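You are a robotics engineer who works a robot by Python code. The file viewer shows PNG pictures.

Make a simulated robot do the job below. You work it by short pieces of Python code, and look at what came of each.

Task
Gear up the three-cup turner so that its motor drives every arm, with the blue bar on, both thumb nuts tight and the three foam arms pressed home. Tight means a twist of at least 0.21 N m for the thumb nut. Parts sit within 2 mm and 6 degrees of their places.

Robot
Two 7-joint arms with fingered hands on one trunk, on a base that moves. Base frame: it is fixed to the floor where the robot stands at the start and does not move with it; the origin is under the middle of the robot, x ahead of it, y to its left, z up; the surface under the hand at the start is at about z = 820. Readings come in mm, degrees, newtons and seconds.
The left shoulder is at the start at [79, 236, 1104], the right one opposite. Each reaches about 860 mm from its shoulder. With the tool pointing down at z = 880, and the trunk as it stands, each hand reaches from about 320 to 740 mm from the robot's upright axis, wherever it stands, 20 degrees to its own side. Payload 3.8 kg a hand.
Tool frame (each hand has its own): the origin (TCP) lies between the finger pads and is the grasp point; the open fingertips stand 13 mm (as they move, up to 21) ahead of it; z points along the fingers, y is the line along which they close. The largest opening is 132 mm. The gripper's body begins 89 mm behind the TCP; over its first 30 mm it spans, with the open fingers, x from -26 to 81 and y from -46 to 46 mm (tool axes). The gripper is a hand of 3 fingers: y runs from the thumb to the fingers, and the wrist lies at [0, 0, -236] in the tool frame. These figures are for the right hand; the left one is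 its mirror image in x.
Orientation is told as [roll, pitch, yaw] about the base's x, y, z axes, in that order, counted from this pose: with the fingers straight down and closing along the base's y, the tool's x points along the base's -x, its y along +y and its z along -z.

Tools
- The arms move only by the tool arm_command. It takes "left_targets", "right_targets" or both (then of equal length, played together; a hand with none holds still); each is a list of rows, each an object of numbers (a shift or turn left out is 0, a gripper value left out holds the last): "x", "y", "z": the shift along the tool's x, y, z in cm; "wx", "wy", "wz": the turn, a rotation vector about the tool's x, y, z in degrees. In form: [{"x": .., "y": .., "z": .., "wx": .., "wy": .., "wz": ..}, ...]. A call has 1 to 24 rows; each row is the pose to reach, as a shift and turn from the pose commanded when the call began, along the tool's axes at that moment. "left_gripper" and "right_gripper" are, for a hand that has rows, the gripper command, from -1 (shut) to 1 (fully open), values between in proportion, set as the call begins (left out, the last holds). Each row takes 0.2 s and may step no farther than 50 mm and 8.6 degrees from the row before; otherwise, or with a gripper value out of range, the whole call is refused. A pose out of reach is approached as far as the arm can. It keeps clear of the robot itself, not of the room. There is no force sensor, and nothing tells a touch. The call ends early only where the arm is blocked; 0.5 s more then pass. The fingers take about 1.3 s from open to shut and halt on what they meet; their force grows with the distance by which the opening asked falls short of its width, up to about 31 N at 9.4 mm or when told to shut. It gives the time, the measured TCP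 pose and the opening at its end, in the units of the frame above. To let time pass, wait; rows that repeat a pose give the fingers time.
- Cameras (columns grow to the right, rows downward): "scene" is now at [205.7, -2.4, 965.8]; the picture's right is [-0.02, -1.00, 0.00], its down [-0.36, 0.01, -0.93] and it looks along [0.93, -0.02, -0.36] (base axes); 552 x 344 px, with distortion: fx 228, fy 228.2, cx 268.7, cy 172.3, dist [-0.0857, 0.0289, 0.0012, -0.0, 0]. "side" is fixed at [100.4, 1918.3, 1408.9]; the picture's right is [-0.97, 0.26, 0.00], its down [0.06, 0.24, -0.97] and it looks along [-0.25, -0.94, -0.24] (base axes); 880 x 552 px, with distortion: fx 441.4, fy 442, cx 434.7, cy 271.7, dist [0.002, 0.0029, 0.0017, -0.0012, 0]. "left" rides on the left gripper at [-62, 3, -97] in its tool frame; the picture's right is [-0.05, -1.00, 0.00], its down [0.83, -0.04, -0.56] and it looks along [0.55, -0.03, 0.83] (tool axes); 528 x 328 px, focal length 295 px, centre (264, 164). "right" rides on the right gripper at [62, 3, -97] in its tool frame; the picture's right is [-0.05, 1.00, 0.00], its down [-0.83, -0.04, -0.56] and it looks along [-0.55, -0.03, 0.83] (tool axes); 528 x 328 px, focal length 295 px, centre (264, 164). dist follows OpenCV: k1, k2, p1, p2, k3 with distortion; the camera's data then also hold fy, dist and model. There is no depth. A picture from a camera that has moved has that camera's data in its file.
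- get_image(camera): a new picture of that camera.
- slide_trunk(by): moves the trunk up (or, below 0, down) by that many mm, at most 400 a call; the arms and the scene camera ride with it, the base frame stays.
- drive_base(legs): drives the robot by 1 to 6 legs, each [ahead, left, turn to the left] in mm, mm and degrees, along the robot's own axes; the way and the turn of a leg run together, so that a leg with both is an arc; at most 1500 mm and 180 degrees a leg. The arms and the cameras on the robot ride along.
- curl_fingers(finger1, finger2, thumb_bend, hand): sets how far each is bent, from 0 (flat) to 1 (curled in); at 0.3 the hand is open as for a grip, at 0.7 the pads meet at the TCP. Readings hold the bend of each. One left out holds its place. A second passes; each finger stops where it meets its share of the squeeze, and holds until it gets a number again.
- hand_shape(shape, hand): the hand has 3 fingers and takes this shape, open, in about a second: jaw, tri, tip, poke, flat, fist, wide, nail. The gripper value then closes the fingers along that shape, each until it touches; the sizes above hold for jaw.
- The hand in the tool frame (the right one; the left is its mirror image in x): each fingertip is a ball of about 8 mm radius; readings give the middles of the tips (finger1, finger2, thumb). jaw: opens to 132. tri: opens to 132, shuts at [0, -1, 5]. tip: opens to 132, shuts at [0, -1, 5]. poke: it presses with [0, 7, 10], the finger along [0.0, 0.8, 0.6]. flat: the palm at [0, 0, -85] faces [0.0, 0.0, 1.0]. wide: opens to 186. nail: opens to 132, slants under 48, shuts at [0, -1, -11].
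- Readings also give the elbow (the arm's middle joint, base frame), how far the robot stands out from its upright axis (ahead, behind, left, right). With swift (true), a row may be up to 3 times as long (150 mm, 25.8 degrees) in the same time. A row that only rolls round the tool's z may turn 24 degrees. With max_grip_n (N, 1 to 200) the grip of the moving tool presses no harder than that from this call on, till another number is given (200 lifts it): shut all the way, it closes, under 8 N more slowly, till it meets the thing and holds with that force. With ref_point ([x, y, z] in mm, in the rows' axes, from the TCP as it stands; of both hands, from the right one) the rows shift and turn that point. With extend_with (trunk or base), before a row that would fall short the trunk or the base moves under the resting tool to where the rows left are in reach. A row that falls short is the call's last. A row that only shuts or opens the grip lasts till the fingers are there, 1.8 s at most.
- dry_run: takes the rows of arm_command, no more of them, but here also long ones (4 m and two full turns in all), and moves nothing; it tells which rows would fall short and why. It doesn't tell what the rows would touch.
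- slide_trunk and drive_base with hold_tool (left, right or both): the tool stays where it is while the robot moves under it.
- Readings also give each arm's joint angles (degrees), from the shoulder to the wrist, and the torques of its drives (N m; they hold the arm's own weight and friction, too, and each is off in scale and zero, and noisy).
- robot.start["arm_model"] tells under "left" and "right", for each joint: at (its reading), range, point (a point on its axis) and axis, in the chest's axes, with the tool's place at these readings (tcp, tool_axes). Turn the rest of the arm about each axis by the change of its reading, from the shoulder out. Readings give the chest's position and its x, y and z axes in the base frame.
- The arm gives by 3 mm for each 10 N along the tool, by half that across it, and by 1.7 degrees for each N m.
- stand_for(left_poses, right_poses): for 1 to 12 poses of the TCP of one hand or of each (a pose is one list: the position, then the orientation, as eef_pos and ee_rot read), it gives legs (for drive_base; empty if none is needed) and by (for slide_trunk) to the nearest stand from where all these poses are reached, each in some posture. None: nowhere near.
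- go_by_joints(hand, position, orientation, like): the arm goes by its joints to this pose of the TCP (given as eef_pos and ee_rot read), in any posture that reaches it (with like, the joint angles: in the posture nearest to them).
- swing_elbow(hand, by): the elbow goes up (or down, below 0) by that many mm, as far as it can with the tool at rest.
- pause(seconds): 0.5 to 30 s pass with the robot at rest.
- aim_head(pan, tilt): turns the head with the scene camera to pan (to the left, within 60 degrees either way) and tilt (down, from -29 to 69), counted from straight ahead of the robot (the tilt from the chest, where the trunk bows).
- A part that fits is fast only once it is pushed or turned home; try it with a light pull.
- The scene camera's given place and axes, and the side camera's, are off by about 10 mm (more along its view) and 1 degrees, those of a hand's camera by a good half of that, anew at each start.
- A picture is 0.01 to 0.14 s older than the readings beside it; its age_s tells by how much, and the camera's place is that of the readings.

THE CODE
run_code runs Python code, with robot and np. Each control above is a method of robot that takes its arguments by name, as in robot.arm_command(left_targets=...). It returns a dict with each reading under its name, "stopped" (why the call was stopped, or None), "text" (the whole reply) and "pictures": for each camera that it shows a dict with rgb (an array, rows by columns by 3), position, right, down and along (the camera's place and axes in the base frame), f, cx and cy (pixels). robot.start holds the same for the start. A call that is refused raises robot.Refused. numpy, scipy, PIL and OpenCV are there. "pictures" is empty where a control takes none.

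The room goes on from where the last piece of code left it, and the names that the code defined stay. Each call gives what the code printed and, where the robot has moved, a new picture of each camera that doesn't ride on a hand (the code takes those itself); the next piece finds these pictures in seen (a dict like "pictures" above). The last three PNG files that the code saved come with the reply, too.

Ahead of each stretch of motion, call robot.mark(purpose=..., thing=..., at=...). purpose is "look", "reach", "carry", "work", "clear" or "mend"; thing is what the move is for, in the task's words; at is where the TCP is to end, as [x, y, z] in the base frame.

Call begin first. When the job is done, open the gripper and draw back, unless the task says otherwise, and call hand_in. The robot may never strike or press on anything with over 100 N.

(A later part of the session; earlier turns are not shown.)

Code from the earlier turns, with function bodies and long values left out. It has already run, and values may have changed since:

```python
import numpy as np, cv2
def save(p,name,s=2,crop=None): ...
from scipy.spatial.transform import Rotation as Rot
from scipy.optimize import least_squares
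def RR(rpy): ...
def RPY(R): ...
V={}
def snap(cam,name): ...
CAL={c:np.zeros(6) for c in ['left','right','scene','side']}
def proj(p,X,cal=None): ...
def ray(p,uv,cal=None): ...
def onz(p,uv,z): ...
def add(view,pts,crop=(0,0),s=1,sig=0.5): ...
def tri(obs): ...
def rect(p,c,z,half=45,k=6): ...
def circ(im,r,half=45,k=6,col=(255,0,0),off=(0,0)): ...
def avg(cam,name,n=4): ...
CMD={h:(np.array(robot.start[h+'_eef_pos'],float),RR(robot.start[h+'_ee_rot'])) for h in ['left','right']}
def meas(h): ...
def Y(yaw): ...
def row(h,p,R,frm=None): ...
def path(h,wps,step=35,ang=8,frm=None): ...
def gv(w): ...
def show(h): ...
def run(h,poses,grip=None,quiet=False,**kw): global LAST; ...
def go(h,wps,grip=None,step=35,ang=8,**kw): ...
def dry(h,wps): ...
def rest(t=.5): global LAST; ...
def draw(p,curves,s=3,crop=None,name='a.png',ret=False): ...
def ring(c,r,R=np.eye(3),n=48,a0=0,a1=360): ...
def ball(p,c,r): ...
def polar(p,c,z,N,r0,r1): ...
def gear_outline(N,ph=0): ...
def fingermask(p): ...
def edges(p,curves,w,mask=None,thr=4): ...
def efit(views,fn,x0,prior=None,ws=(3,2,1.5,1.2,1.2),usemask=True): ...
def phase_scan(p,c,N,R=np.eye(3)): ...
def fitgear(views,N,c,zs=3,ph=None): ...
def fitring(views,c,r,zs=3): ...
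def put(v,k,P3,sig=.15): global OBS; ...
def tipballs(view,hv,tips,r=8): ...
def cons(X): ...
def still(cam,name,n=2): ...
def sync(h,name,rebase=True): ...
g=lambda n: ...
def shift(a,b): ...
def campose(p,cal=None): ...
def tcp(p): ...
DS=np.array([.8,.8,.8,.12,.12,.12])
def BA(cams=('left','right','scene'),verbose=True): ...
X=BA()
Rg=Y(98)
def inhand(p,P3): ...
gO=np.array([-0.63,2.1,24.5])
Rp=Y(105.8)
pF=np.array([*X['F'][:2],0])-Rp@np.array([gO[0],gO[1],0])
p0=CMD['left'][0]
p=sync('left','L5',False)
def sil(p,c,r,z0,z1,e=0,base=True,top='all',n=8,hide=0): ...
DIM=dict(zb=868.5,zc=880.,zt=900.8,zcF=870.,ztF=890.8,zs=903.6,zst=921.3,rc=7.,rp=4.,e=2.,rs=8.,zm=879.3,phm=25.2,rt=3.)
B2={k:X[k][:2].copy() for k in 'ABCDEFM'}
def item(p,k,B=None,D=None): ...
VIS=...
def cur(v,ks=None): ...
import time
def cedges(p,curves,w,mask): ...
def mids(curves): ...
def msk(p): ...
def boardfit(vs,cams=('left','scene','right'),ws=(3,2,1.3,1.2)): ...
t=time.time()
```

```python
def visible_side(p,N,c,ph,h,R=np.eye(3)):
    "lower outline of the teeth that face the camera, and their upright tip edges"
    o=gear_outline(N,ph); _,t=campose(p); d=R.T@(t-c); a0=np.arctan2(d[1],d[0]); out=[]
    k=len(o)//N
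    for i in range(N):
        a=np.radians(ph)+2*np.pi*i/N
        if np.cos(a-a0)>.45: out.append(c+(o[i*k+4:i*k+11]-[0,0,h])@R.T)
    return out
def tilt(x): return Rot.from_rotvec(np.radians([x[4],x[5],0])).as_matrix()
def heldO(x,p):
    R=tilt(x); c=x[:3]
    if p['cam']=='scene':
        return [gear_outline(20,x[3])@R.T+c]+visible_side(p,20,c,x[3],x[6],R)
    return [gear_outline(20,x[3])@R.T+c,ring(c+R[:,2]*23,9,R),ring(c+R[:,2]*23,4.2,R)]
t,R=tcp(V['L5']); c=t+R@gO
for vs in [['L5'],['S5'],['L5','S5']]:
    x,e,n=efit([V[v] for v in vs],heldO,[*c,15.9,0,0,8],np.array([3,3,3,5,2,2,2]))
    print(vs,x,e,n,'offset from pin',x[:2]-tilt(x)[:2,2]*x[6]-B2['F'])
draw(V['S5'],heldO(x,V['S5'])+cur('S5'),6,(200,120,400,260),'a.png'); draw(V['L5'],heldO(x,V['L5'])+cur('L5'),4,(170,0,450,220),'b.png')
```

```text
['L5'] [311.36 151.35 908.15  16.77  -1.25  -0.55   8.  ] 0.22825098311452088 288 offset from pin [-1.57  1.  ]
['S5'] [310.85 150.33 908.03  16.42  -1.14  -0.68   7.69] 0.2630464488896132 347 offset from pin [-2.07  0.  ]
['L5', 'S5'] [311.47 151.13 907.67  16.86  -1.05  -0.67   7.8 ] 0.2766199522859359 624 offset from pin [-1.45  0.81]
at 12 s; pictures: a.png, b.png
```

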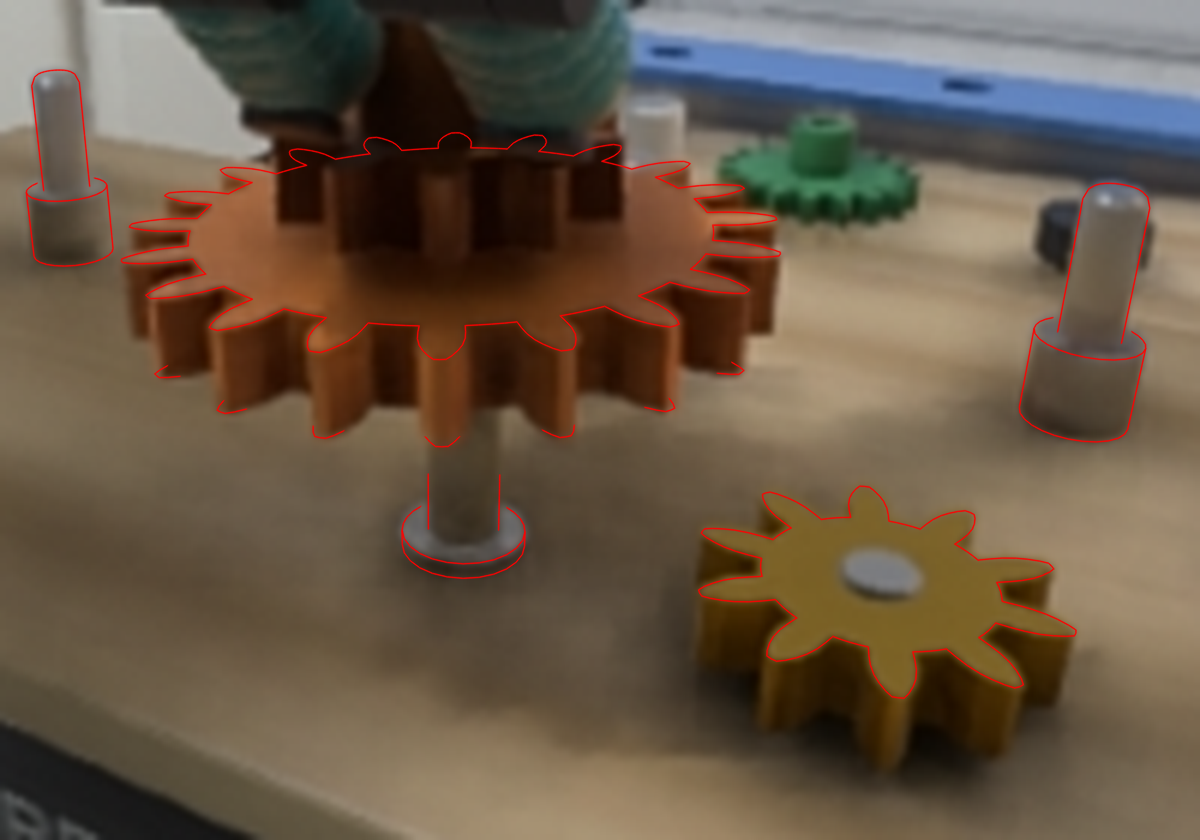

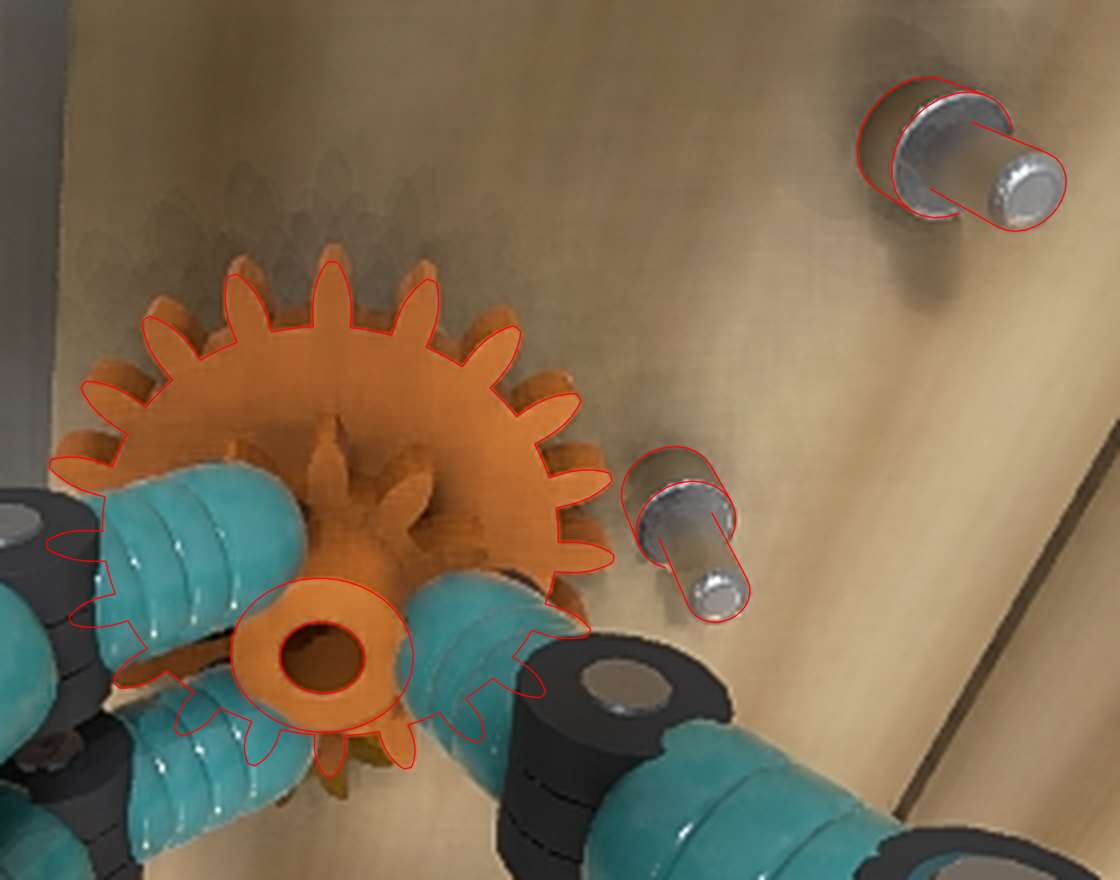

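```python
def localize(v,items,extra=None,ws=(4,2.5,1.5,1.2)):
    p=V[v]; VIS[v]=items; x=np.array(p.get('d',V['S5']['d'] if p['cam']=='scene' else np.zeros(6)),float)
    cv=lambda:cur(v)+(extra(p) if extra else [])
    for w in ws:
        p['d']=x; cs=cv(); q,n,wt=cedges(p,cs,w,msk(p)); M=mids(cs)
        def f(x):
            p['d']=x; e=((proj(p,M)-q)*n).sum(1)*wt/.4
            return np.r_[np.sign(e)*np.sqrt(np.log1p(e*e))*.6,x/DS]
        x=least_squares(f,x,max_nfev=10).x
    p['d']=x; e=np.abs(((proj(p,M)-q)*n).sum(1))[wt>0]
    print(v,'d',x,'res',round(np.median(e),2),len(e))
def Rz(a): return Rot.from_euler('z',a,degrees=True).as_matrix()
def carry_to(h,c_now,R_now,c_new,R_new,frm=None):
    "TCP command that takes a held thing from its measured pose to a new one"
    p0,Rc=frm or CMD[h]; dR=R_new@R_now.T
    return np.asarray(c_new)+dR@(p0-np.asarray(c_now)),dR@Rc
def ang(a,b): d=B2[b]-B2[a]; return np.degrees(np.arctan2(d[1],d[0]))
def wrap(a,per): return (a+per/2)%per-per/2
def meshphase(a,Na,pha,b,Nb):
    "phase for gear b (on pin b) to mesh with gear a"
    t=ang(a,b); da=wrap(pha-t,360/Na)
    return (t+180+180/Nb-da*Na/Nb)%(360/Nb)
phO=meshphase('M',10,DIM['phm'],'F',20); print(phO)
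tg=carry_to('left',x[:3],tilt(x)@Rz(x[3]),[*B2['F'],901.0],Rz(phO))
go('left',[tg],step=5)
sync('left','L6',False); avg('scene','S6',3)
localize('L6',['D','C','A']); localize('S6',['PL','A','B','E','M'])
for vs in [['L6'],['S6'],['L6','S6']]:
    x,e,n=efit([V[v] for v in vs],heldO,[*B2['F'],901,phO,0,0,7.9],np.array([3,3,3,5,2,2,.2]))
    print(vs,x,e,n,'offset from pin',x[:2]-tilt(x)[:2,2]*x[6]-B2['F'])
```

```text
16.385305941916386
left t 13.2 pos [316.4, 147.8, 925.2] rot [0.7, -1.0, 105.4] cmd [316.82 149.03 925.27] [  0.36  -1.19 105.32] w 10.1 stopped None
  tips [[-11.9, 12.4, 5.0], [12.6, 10.4, 4.6], [-0.1, -13.0, 4.8]] q [99.2, 67.4, -56.3, 141.1, -78.0, 96.2, 112.6] tau [9.47, 3.48, 6.54, 0.31, -0.23, 0.18, -0.1] chest [32.2, 1.1, 1101.7]
L6 tcp [315.19 149.09 924.43] [  0.73  -1.07 105.29] err [-1.63  0.07 -0.85] [-0.21  0.32 -0.02]
L6 d [ 0.13  0.67  0.98 -0.01 -0.08 -0.04] res 0.21 204
S6 d [ 0.25 -0.37  0.07  0.04 -0.    0.01] res 0.2 462
['L6'] [312.81 149.63 901.26  16.35  -0.43   0.12   7.9 ] 0.22881509212968645 292 offset from pin [-0.22 -0.6 ]
['S6'] [312.55 148.91 901.17  16.33  -0.15  -0.12   7.71] 0.2746423123272325 360 offset from pin [-0.44 -1.28]
['L6', 'S6'] [312.91 149.45 900.86  16.5   -0.26  -0.06   7.79] 0.2752013431070745 643 offset from pin [-0.09 -0.75]
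at 13 s; pictures: scene, side
```

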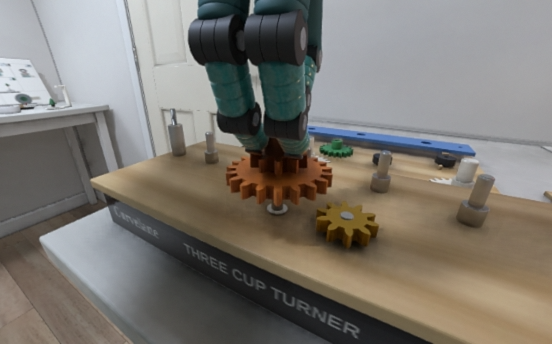

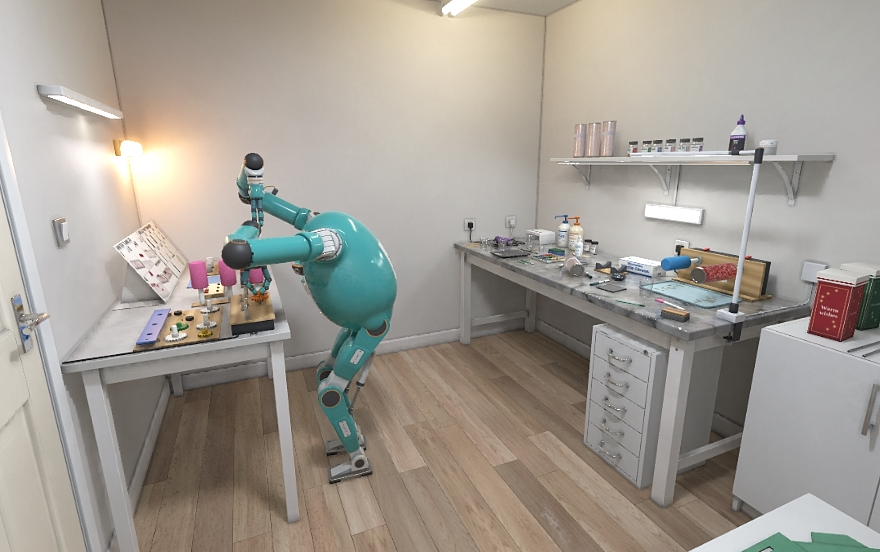

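```python
p0,Rc=CMD['left']
go('left',[(p0+[.1,.6,-2.5],Rc,3),(p0+[.1,.6,-22.3],Rc,4)])
sync('left','L7',False); avg('scene','S7',3)
localize('L7',['D','C','A']); localize('S7',['PL','A','B','E','M'])
for vs in [['L7'],['S7'],['L7','S7']]:
    x,e,n=efit([V[v] for v in vs],heldO,[*B2['F'],879.2,phO,0,0,7.9],np.array([3,3,3,5,2,2,.2]))
    print(vs,x,e,n,'offset from pin',x[:2]-tilt(x)[:2,2]*x[6]-B2['F'])
save(V['S7'],'a.png',6,(200,120,400,260)); save(V['L7'],'b.png',2.5)
```

```text
left t 14.6 pos [317.3, 149.5, 903.1] rot [0.7, -1.0, 105.3] cmd [316.92 149.63 902.97] [  0.36  -1.19 105.32] w 10.3 stopped None
  tips [[-11.9, 12.4, 5.0], [11.7, 9.6, 4.1], [-0.1, -13.0, 4.8]] q [97.9, 67.4, -59.4, 141.7, -81.9, 94.3, 112.4] tau [9.98, 3.47, 6.83, -0.12, -0.34, -0.27, -0.01] chest [33.7, -0.3, 1100.5]
L7 tcp [317.67 148.87 904.35] [  0.62  -1.05 105.2 ] err [ 0.75 -0.75  1.38] [-0.2   0.21 -0.12]
L7 d [-1.61  1.11 -0.54  0.02  0.04 -0.03] res 0.23 187
S7 d [ 0.17 -0.37  0.02  0.06 -0.02  0.  ] res 0.18 464
['L7'] [313.18 150.36 879.95  16.89   0.05   0.31   7.9 ] 0.2129292847559189 297 offset from pin [0.12 0.19]
['S7'] [312.62 149.56 879.79  16.88   0.45   0.41   7.92] 0.21996436391802707 343 offset from pin [-0.45 -0.55]
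['L7', 'S7'] [313.26 150.14 879.33  16.91   0.4    0.25   7.95] 0.2480988185608305 636 offset from pin [0.22 0.02]
at 15 s; pictures: scene, side, a.png, b.png
```

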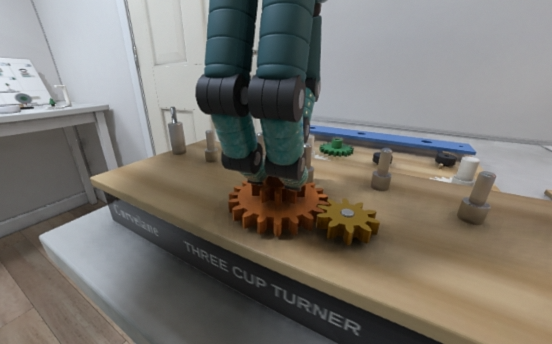

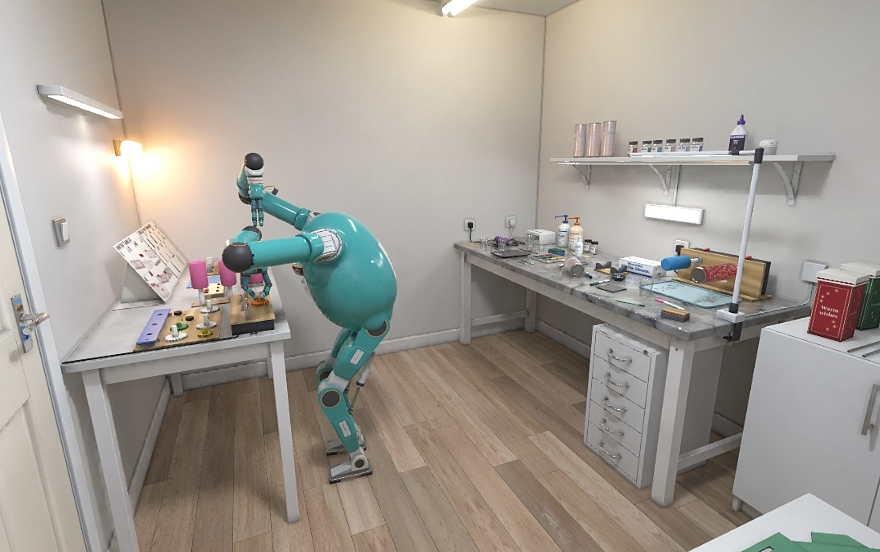

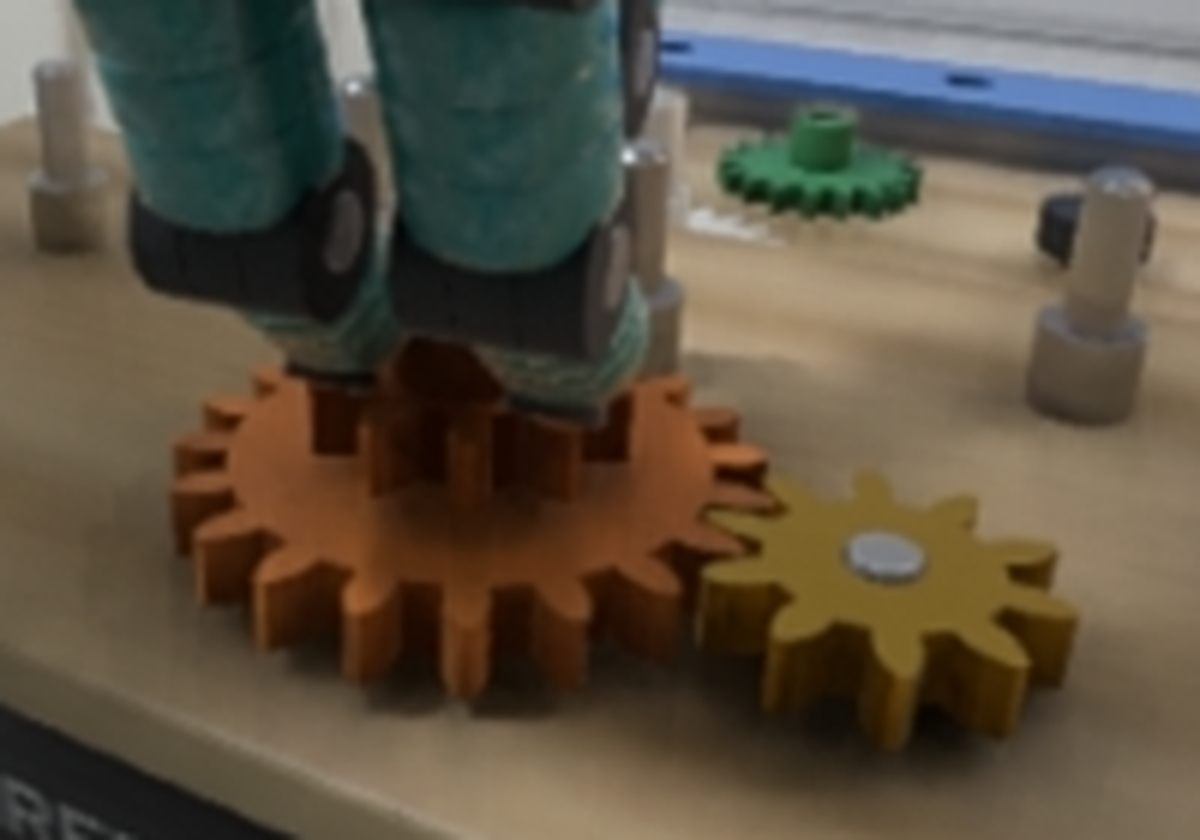

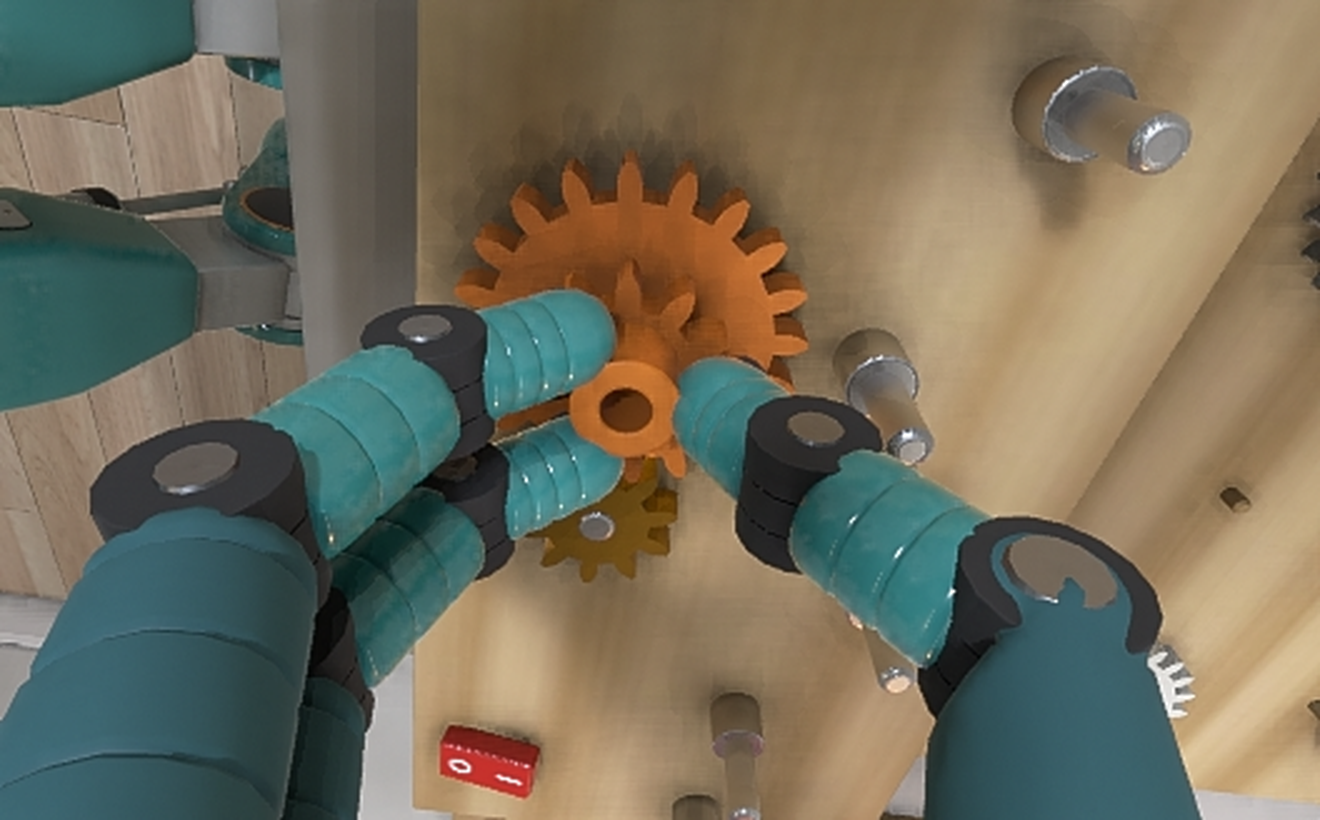

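```python
robot.mark(purpose='clear',thing='orange double gear',at=[317,150,930])
p0,Rc=CMD['left']
run('left',[(p0,Rc)],grip=gv(28),quiet=True)
phW=meshphase('F',10,16.9+18,'C',22); turn=wrap(phW-15.4,360/22); print(phW,turn)
Rg=Y(98-turn/2); pg=np.array([*X['W2f'][:2],865.])-2.6*Rg[:,1]
go('left',[(p0+[0,0,12],Rc,12),(p0+[3,1,32],Rc,20)],quiet=True)
avg('scene','S8',2); still('left','L8')
robot.mark(purpose='reach',thing='white gear for the middle arm',at=pg.tolist())
go('left',[((350,165,945),Y(102),35),(pg+[-45,-18,72],Rg,40),(pg+[-10,-4,55],Rg,35),(pg+[0,0,30],Rg,25)],grip=gv(36))
p=sync('left','L9',False)
gW=fitgear([p],22,X['W2f'],.5,15.4); print(gW, fitring([p],X['W2'],[7.8],.5))
localize('L8',['D','C','A','M'])
print(fitgear([V['L8']],20,[*B2['F'],879.2],.3,16.9),fitgear([V['L8']],10,[*B2['F'],888.5],1,34.9))
save(V['L8'],'a.png',2.5); save(p,'b.png',2.5)
```

```text
3.059788923009947 4.02342528664631
left t 18.7 pos [497.1, 225.4, 893.7] rot [0.4, 0.1, 96.3] cmd [495.76 224.38 895.  ] [ 0.    0.   95.99] w 36.5 stopped None
  tips [[-12.8, 26.8, 5.1], [12.2, 26.1, 5.4], [0.0, -27.5, 4.0]] q [92.9, 69.9, -58.8, 106.1, -88.5, 94.5, 63.7] tau [12.27, 6.25, 8.69, 1.34, -0.19, 0.08, -0.02] chest [33.1, -0.8, 1103.7]
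L9 tcp [495.56 225.64 894.48] [ 0.34 -0.   96.1 ] err [-0.2   1.26 -0.52] [-0.03  0.34  0.11]
(array([492.32, 224.34, 834.11,  15.49]), np.float64(0.28), 356) (array([492.97, 217.86, 859.67]), np.float64(0.39), 49)
L8 d [-1.28  0.6   0.52 -0.    0.01 -0.03] res 0.22 330
(array([313.11, 150.27, 880.2 ,  17.75]), np.float64(0.24), 318) (array([313.04, 150.74, 891.21,  35.74]), np.float64(0.26), 156)
at 19 s; pictures: scene, side, a.png, b.png
```

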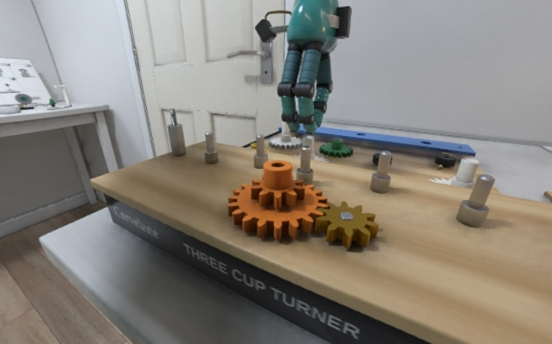

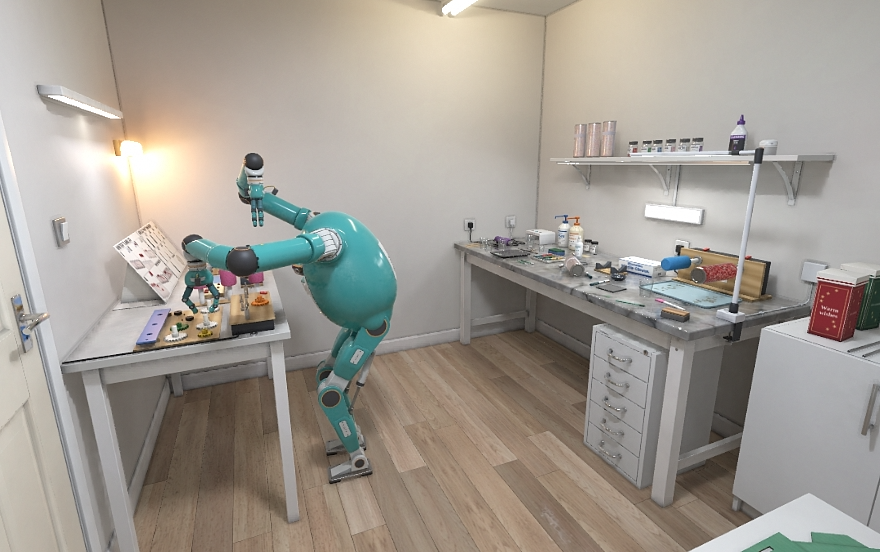

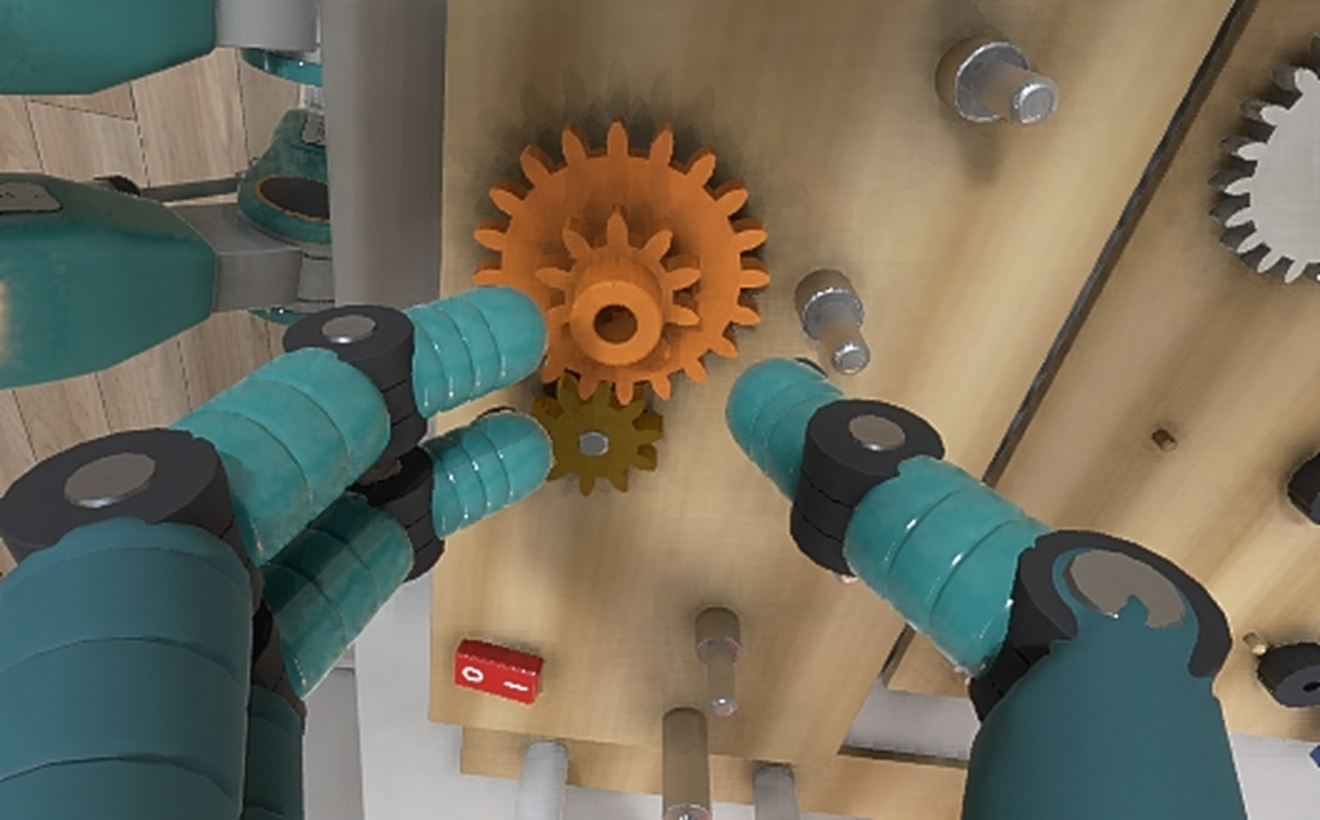

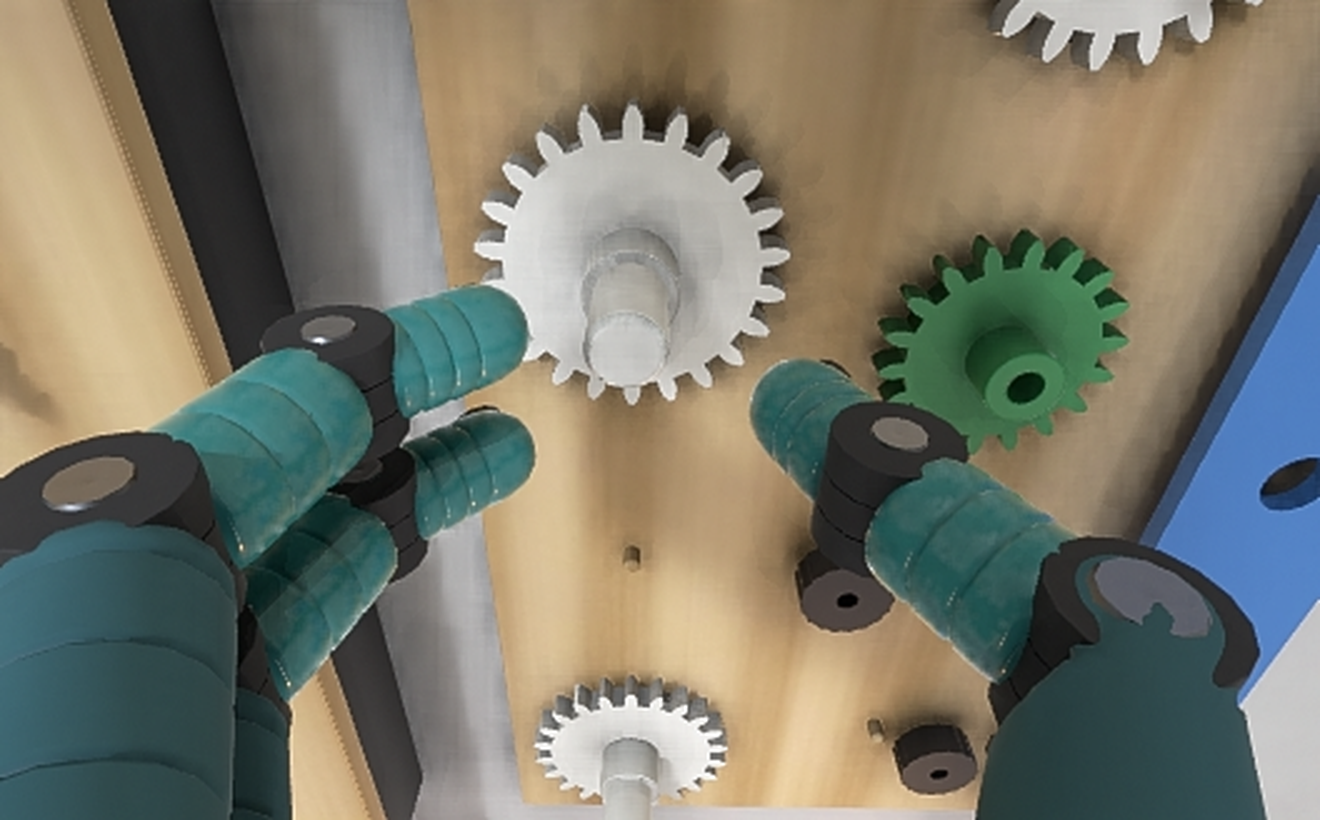

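```python
def aim(h,p,P3,g,Rnew=None):
    "command that brings the seen point P3 to g in the tool frame"
    t,R=tcp(p); p0,Rc=CMD[h]
    Rn=R if Rnew is None else Rnew
    return p0+(np.asarray(P3)-Rn@np.asarray(g))-t,(Rn@R.T@Rc)
pg,Rg=aim('left',V['L9'],gW[0][:3],[0,2.6,31],Y(96))
go('left',[(pg+[0,0,10],Rg,20),(pg,Rg,10)],quiet=True)
run('left',[(pg,Rg)],grip=-1,max_grip_n=15)
p=still('left','L10'); x=fitgear([p],22,X['W2f'],1,15.4); gi=inhand(p,x[0][:3]); dph=x[0][3]-RPY(tcp(p)[1])[2]; print(x,gi,dph)
save(p,'a.png',2.5)
```

```text
left t 21.4 pos [494.3, 224.1, 864.9] rot [0.3, 0.1, 96.3] cmd [495.11 223.35 865.63] [-0.34  0.   95.89] w 8.3 stopped None
  tips [[-11.4, 14.4, 5.0], [11.7, 11.1, 5.8], [0.8, -14.7, 3.6]] q [90.0, 69.1, -60.0, 106.7, -91.4, 91.7, 64.1] tau [12.26, 6.25, 8.52, 1.21, -0.18, 0.11, -0.07] chest [33.0, -0.8, 1103.7]
(array([492.37, 224.65, 833.61,  15.96]), np.float64(0.29), 249) [-0.69  2.25 31.  ] -80.10326167599831
at 21 s; pictures: scene, side, a.png
```

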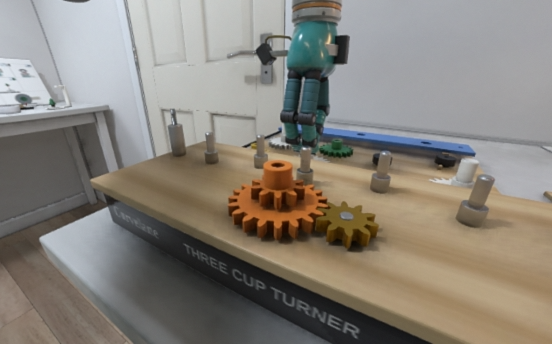

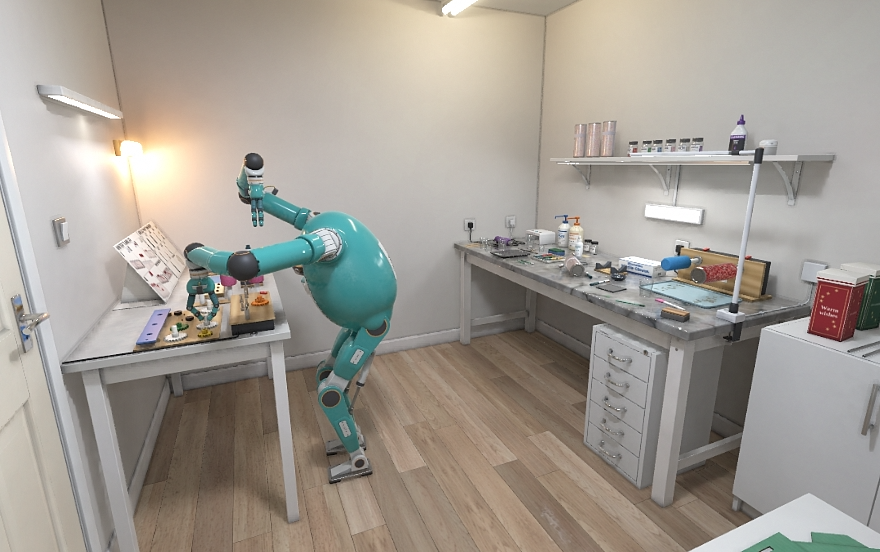

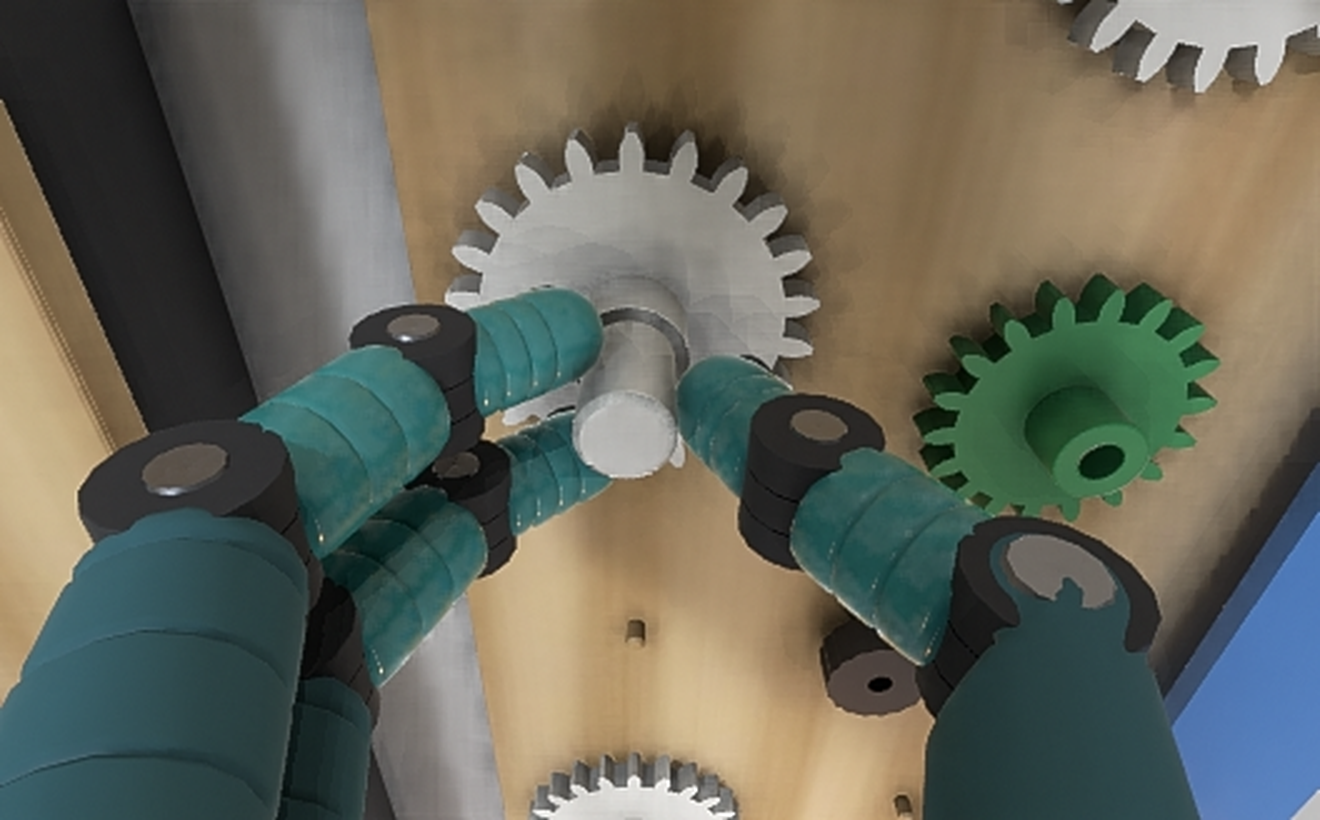

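```python
PH={'M':DIM['phm'],'F':17.75}
phW=meshphase('F',10,PH['F']+18,'C',22)
def hover_pose(pin,gi,dph,ph,N,zface,near=98):
    yaw=near+wrap(ph-dph-near,360/N); R=Y(yaw)
    return np.array([*B2[pin],zface])-R@gi,R
ph_,Rp=hover_pose('C',gi,dph,phW,22,913.2); print(phW,ph_,RPY(Rp))
robot.mark(purpose='carry',thing='white gear for the middle arm',at=(ph_-[0,0,24]).tolist())
def arc(h,p1,R1,ztop,lift=12,drop=10,step=32,slow=12):
    "lift straight, swing over at ztop, come down straight onto p1"
    p0,Ra=CMD[h]; p1=np.asarray(p1,float)
    a=p0+[0,0,lift]; d=p1+[0,0,drop]
    u=np.r_[(p1-p0)[:2],0]; L=np.linalg.norm(u); u/=L
    ra=min(max(ztop-a[2],1),45,L/2); rd=min(max(ztop-d[2],1),45,L/2)
    pts=[a]
    for t in np.linspace(0,np.pi/2,7): pts.append(np.r_[a[:2],ztop-ra]+u*ra*(1-np.cos(t))+[0,0,ra*np.sin(t)])
    for t in np.linspace(np.pi/2,0,7): pts.append(np.r_[d[:2],ztop-rd]-u*rd*(1-np.cos(t))+[0,0,rd*np.sin(t)])
    pts.append(d); pts=np.array(pts); s=np.r_[0,np.cumsum(np.linalg.norm(np.diff(pts,axis=0),axis=1)+1e-6)]
    rv=Rot.from_matrix(Ra.T@R1).as_rotvec()
    n=int(np.ceil(max(s[-1]/step,np.degrees(np.linalg.norm(rv))/6.5))); out=path(h,[(a,Ra,slow)]) if lift>0 else []
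    for i in range(1,n+1):
        f=i/n; f=.65*f+.35*(3*f*f-2*f**3)
        out.append((np.array([np.interp(f*s[-1],s,pts[:,k]) for k in range(3)]),Ra@Rot.from_rotvec(rv*f).as_matrix()))
    if drop>0: out+=path(h,[(p1,R1,slow)],frm=out[-1])
    return out
run('left',arc('left',ph_,Rp,968,drop=8))
def heldW(x,p):
    R=tilt(x); c=x[:3]
    if p['cam']=='scene': return [gear_outline(22,x[3])@R.T+c]+visible_side(p,22,c,x[3],7.9,R)
    return [gear_outline(22,x[3])@R.T+c,ring(c+R[:,2]*35.8,7.9,R)]
def onboard(k,N,z): return lambda p:[gear_outline(N,PH[k])+[*B2[k],z]]
p=sync('left','L11',False); avg('scene','S11',3)
save(p,'a.png',2.5); save(V['S11'],'b.png',6,(200,90,440,260))
```

```text
2.673425286646321 [363.   156.02 944.2 ] [ 0.    0.   99.14]
left t 24.0 pos [362.2, 155.7, 945.5] rot [0.4, 0.0, 99.3] cmd [363.   156.02 944.2 ] [ 0.    0.   99.14] w 7.6 stopped None
  tips [[-12.0, 12.0, 3.8], [11.1, 8.2, 5.6], [0.2, -10.9, 3.1]] q [100.6, 69.4, -55.1, 132.6, -77.0, 97.6, 97.0] tau [9.97, 4.67, 6.75, -0.49, -0.19, -0.02, -0.05] chest [33.0, 0.3, 1099.8]
L11 tcp [362.85 155.05 943.91] [ 0.36 -0.07 99.24] err [-0.15 -0.98 -0.3 ] [0.01 0.36 0.1 ]
at 24 s; pictures: scene, side, a.png, b.png
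```

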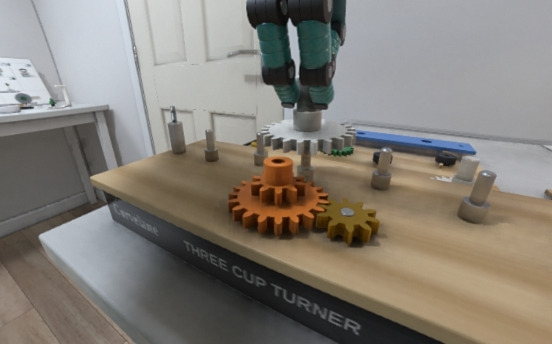

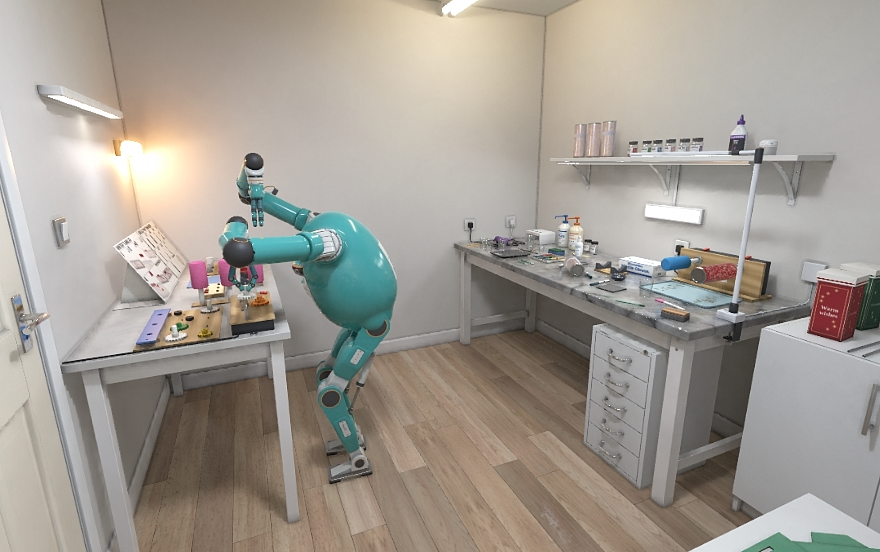

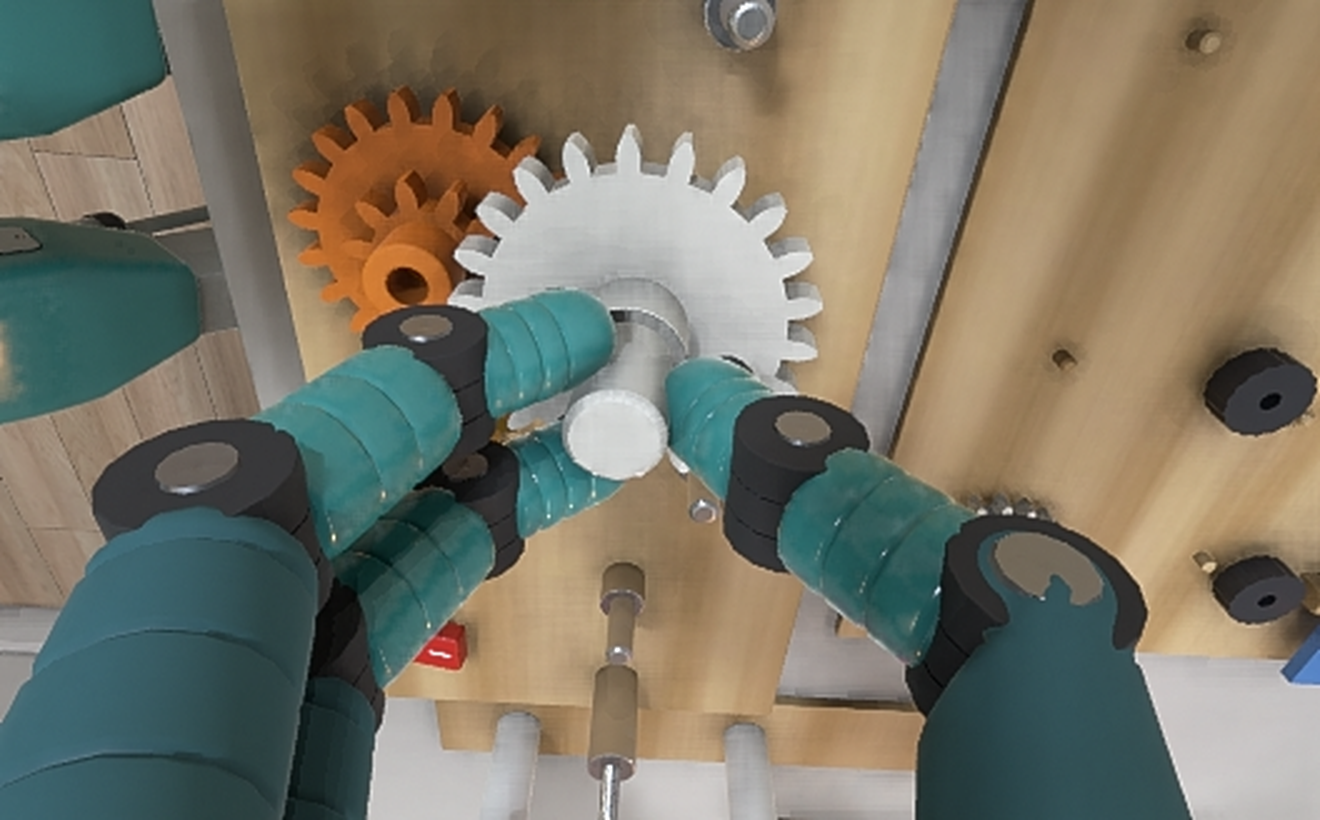

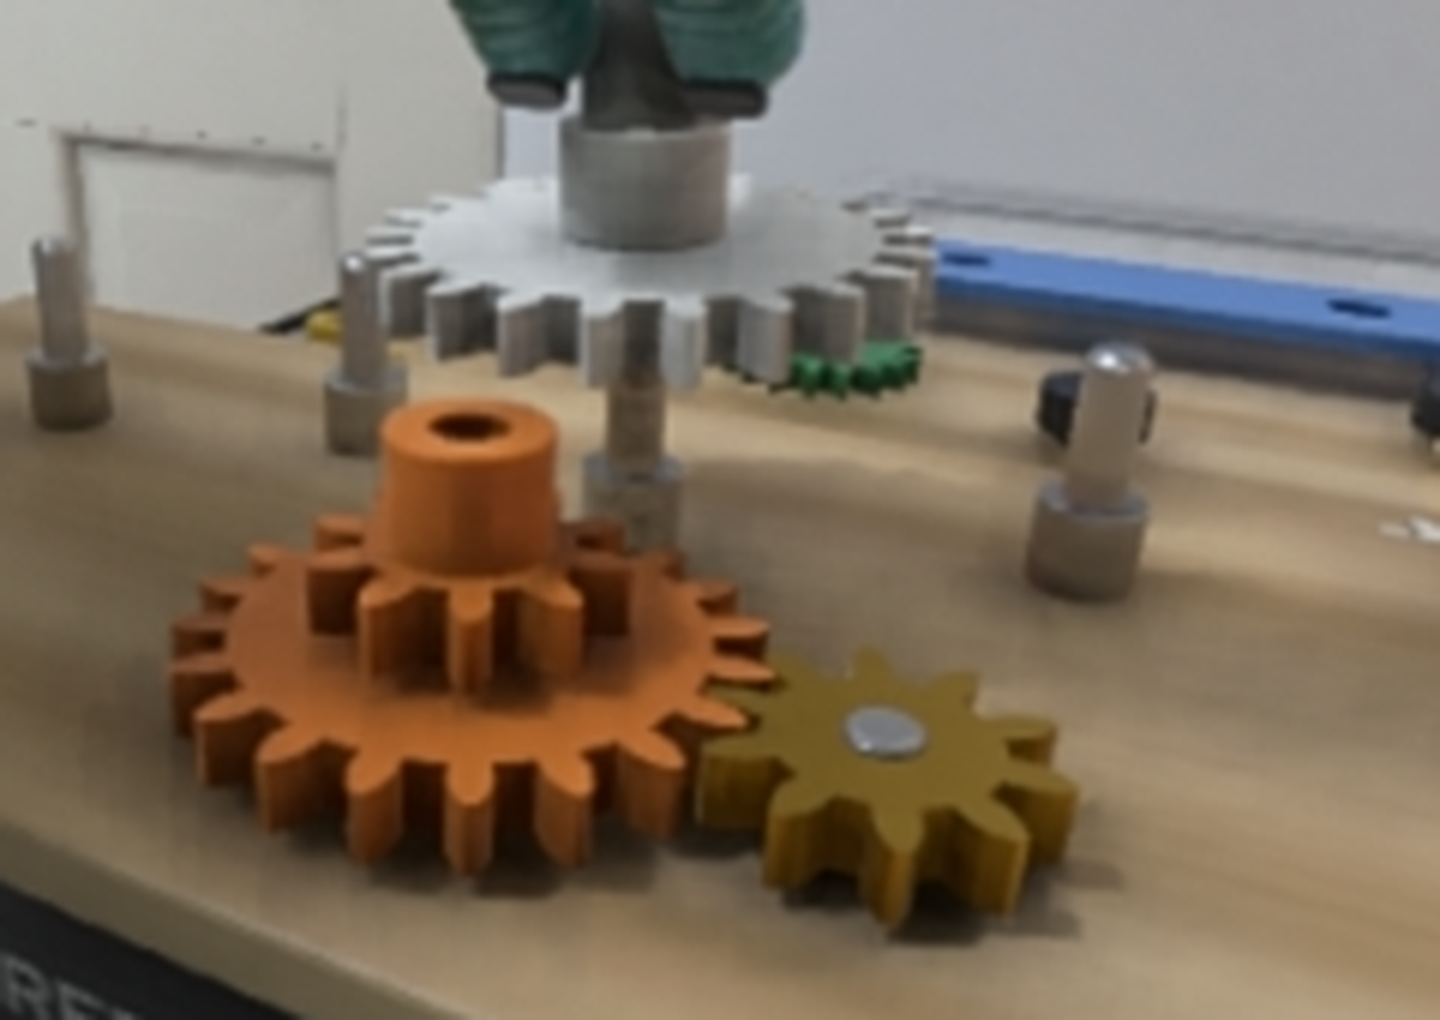

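```python
def hubtop(k,z): return lambda p:[ring([*B2[k],z],9),ring([*B2[k],z],4.2)]
def both(*fs): return lambda p:[c for f in fs for c in f(p)]
localize('L11',['D','A','PR'],both(onboard('F',20,879.3),hubtop('F',902.2))); localize('S11',['PL','A','B','E','M'])
def held(views,fn,x0,pin,depth=8):
    for vs in [[v] for v in views]+([views] if len(views)>1 else []):
        x,e,n=efit([V[v] for v in vs],fn,x0,np.array([3,3,3,5,3,3]),ws=(4,3,2,1.5,1.2,1.2))
        print(vs,x,round(e,2),n,'offset',x[:2]-tilt(x)[:2,2]*depth-B2[pin])
    return x
x=held(['L11','S11'],heldW,[*B2['C'],913.2,phW,0,-2],'C')
draw(V['S11'],heldW(x,V['S11'])+cur('S11'),6,(200,90,440,260),'a.png'); draw(V['L11'],heldW(x,V['L11'])+cur('L11')+onboard('F',20,879.3)(0),4,(100,0,400,328),'b.png')
```

```text
L11 d [-1.89  1.22  0.24 -0.08 -0.02 -0.11] res 0.24 471
S11 d [ 0.13 -0.31  0.12  0.06  0.02 -0.  ] res 0.19 459
['L11'] [358.69 156.24 914.01   4.21  -0.31  -2.79] 0.28 274 offset [-1.59 -0.15]
['S11'] [358.84 155.7  913.63   4.22  -0.53  -2.83] 0.2 381 offset [-1.43 -0.72]
['L11', 'S11'] [358.76 156.05 913.64   4.33  -0.45  -2.87] 0.26 642 offset [-1.5  -0.36]
at 24 s; pictures: a.png, b.png
```

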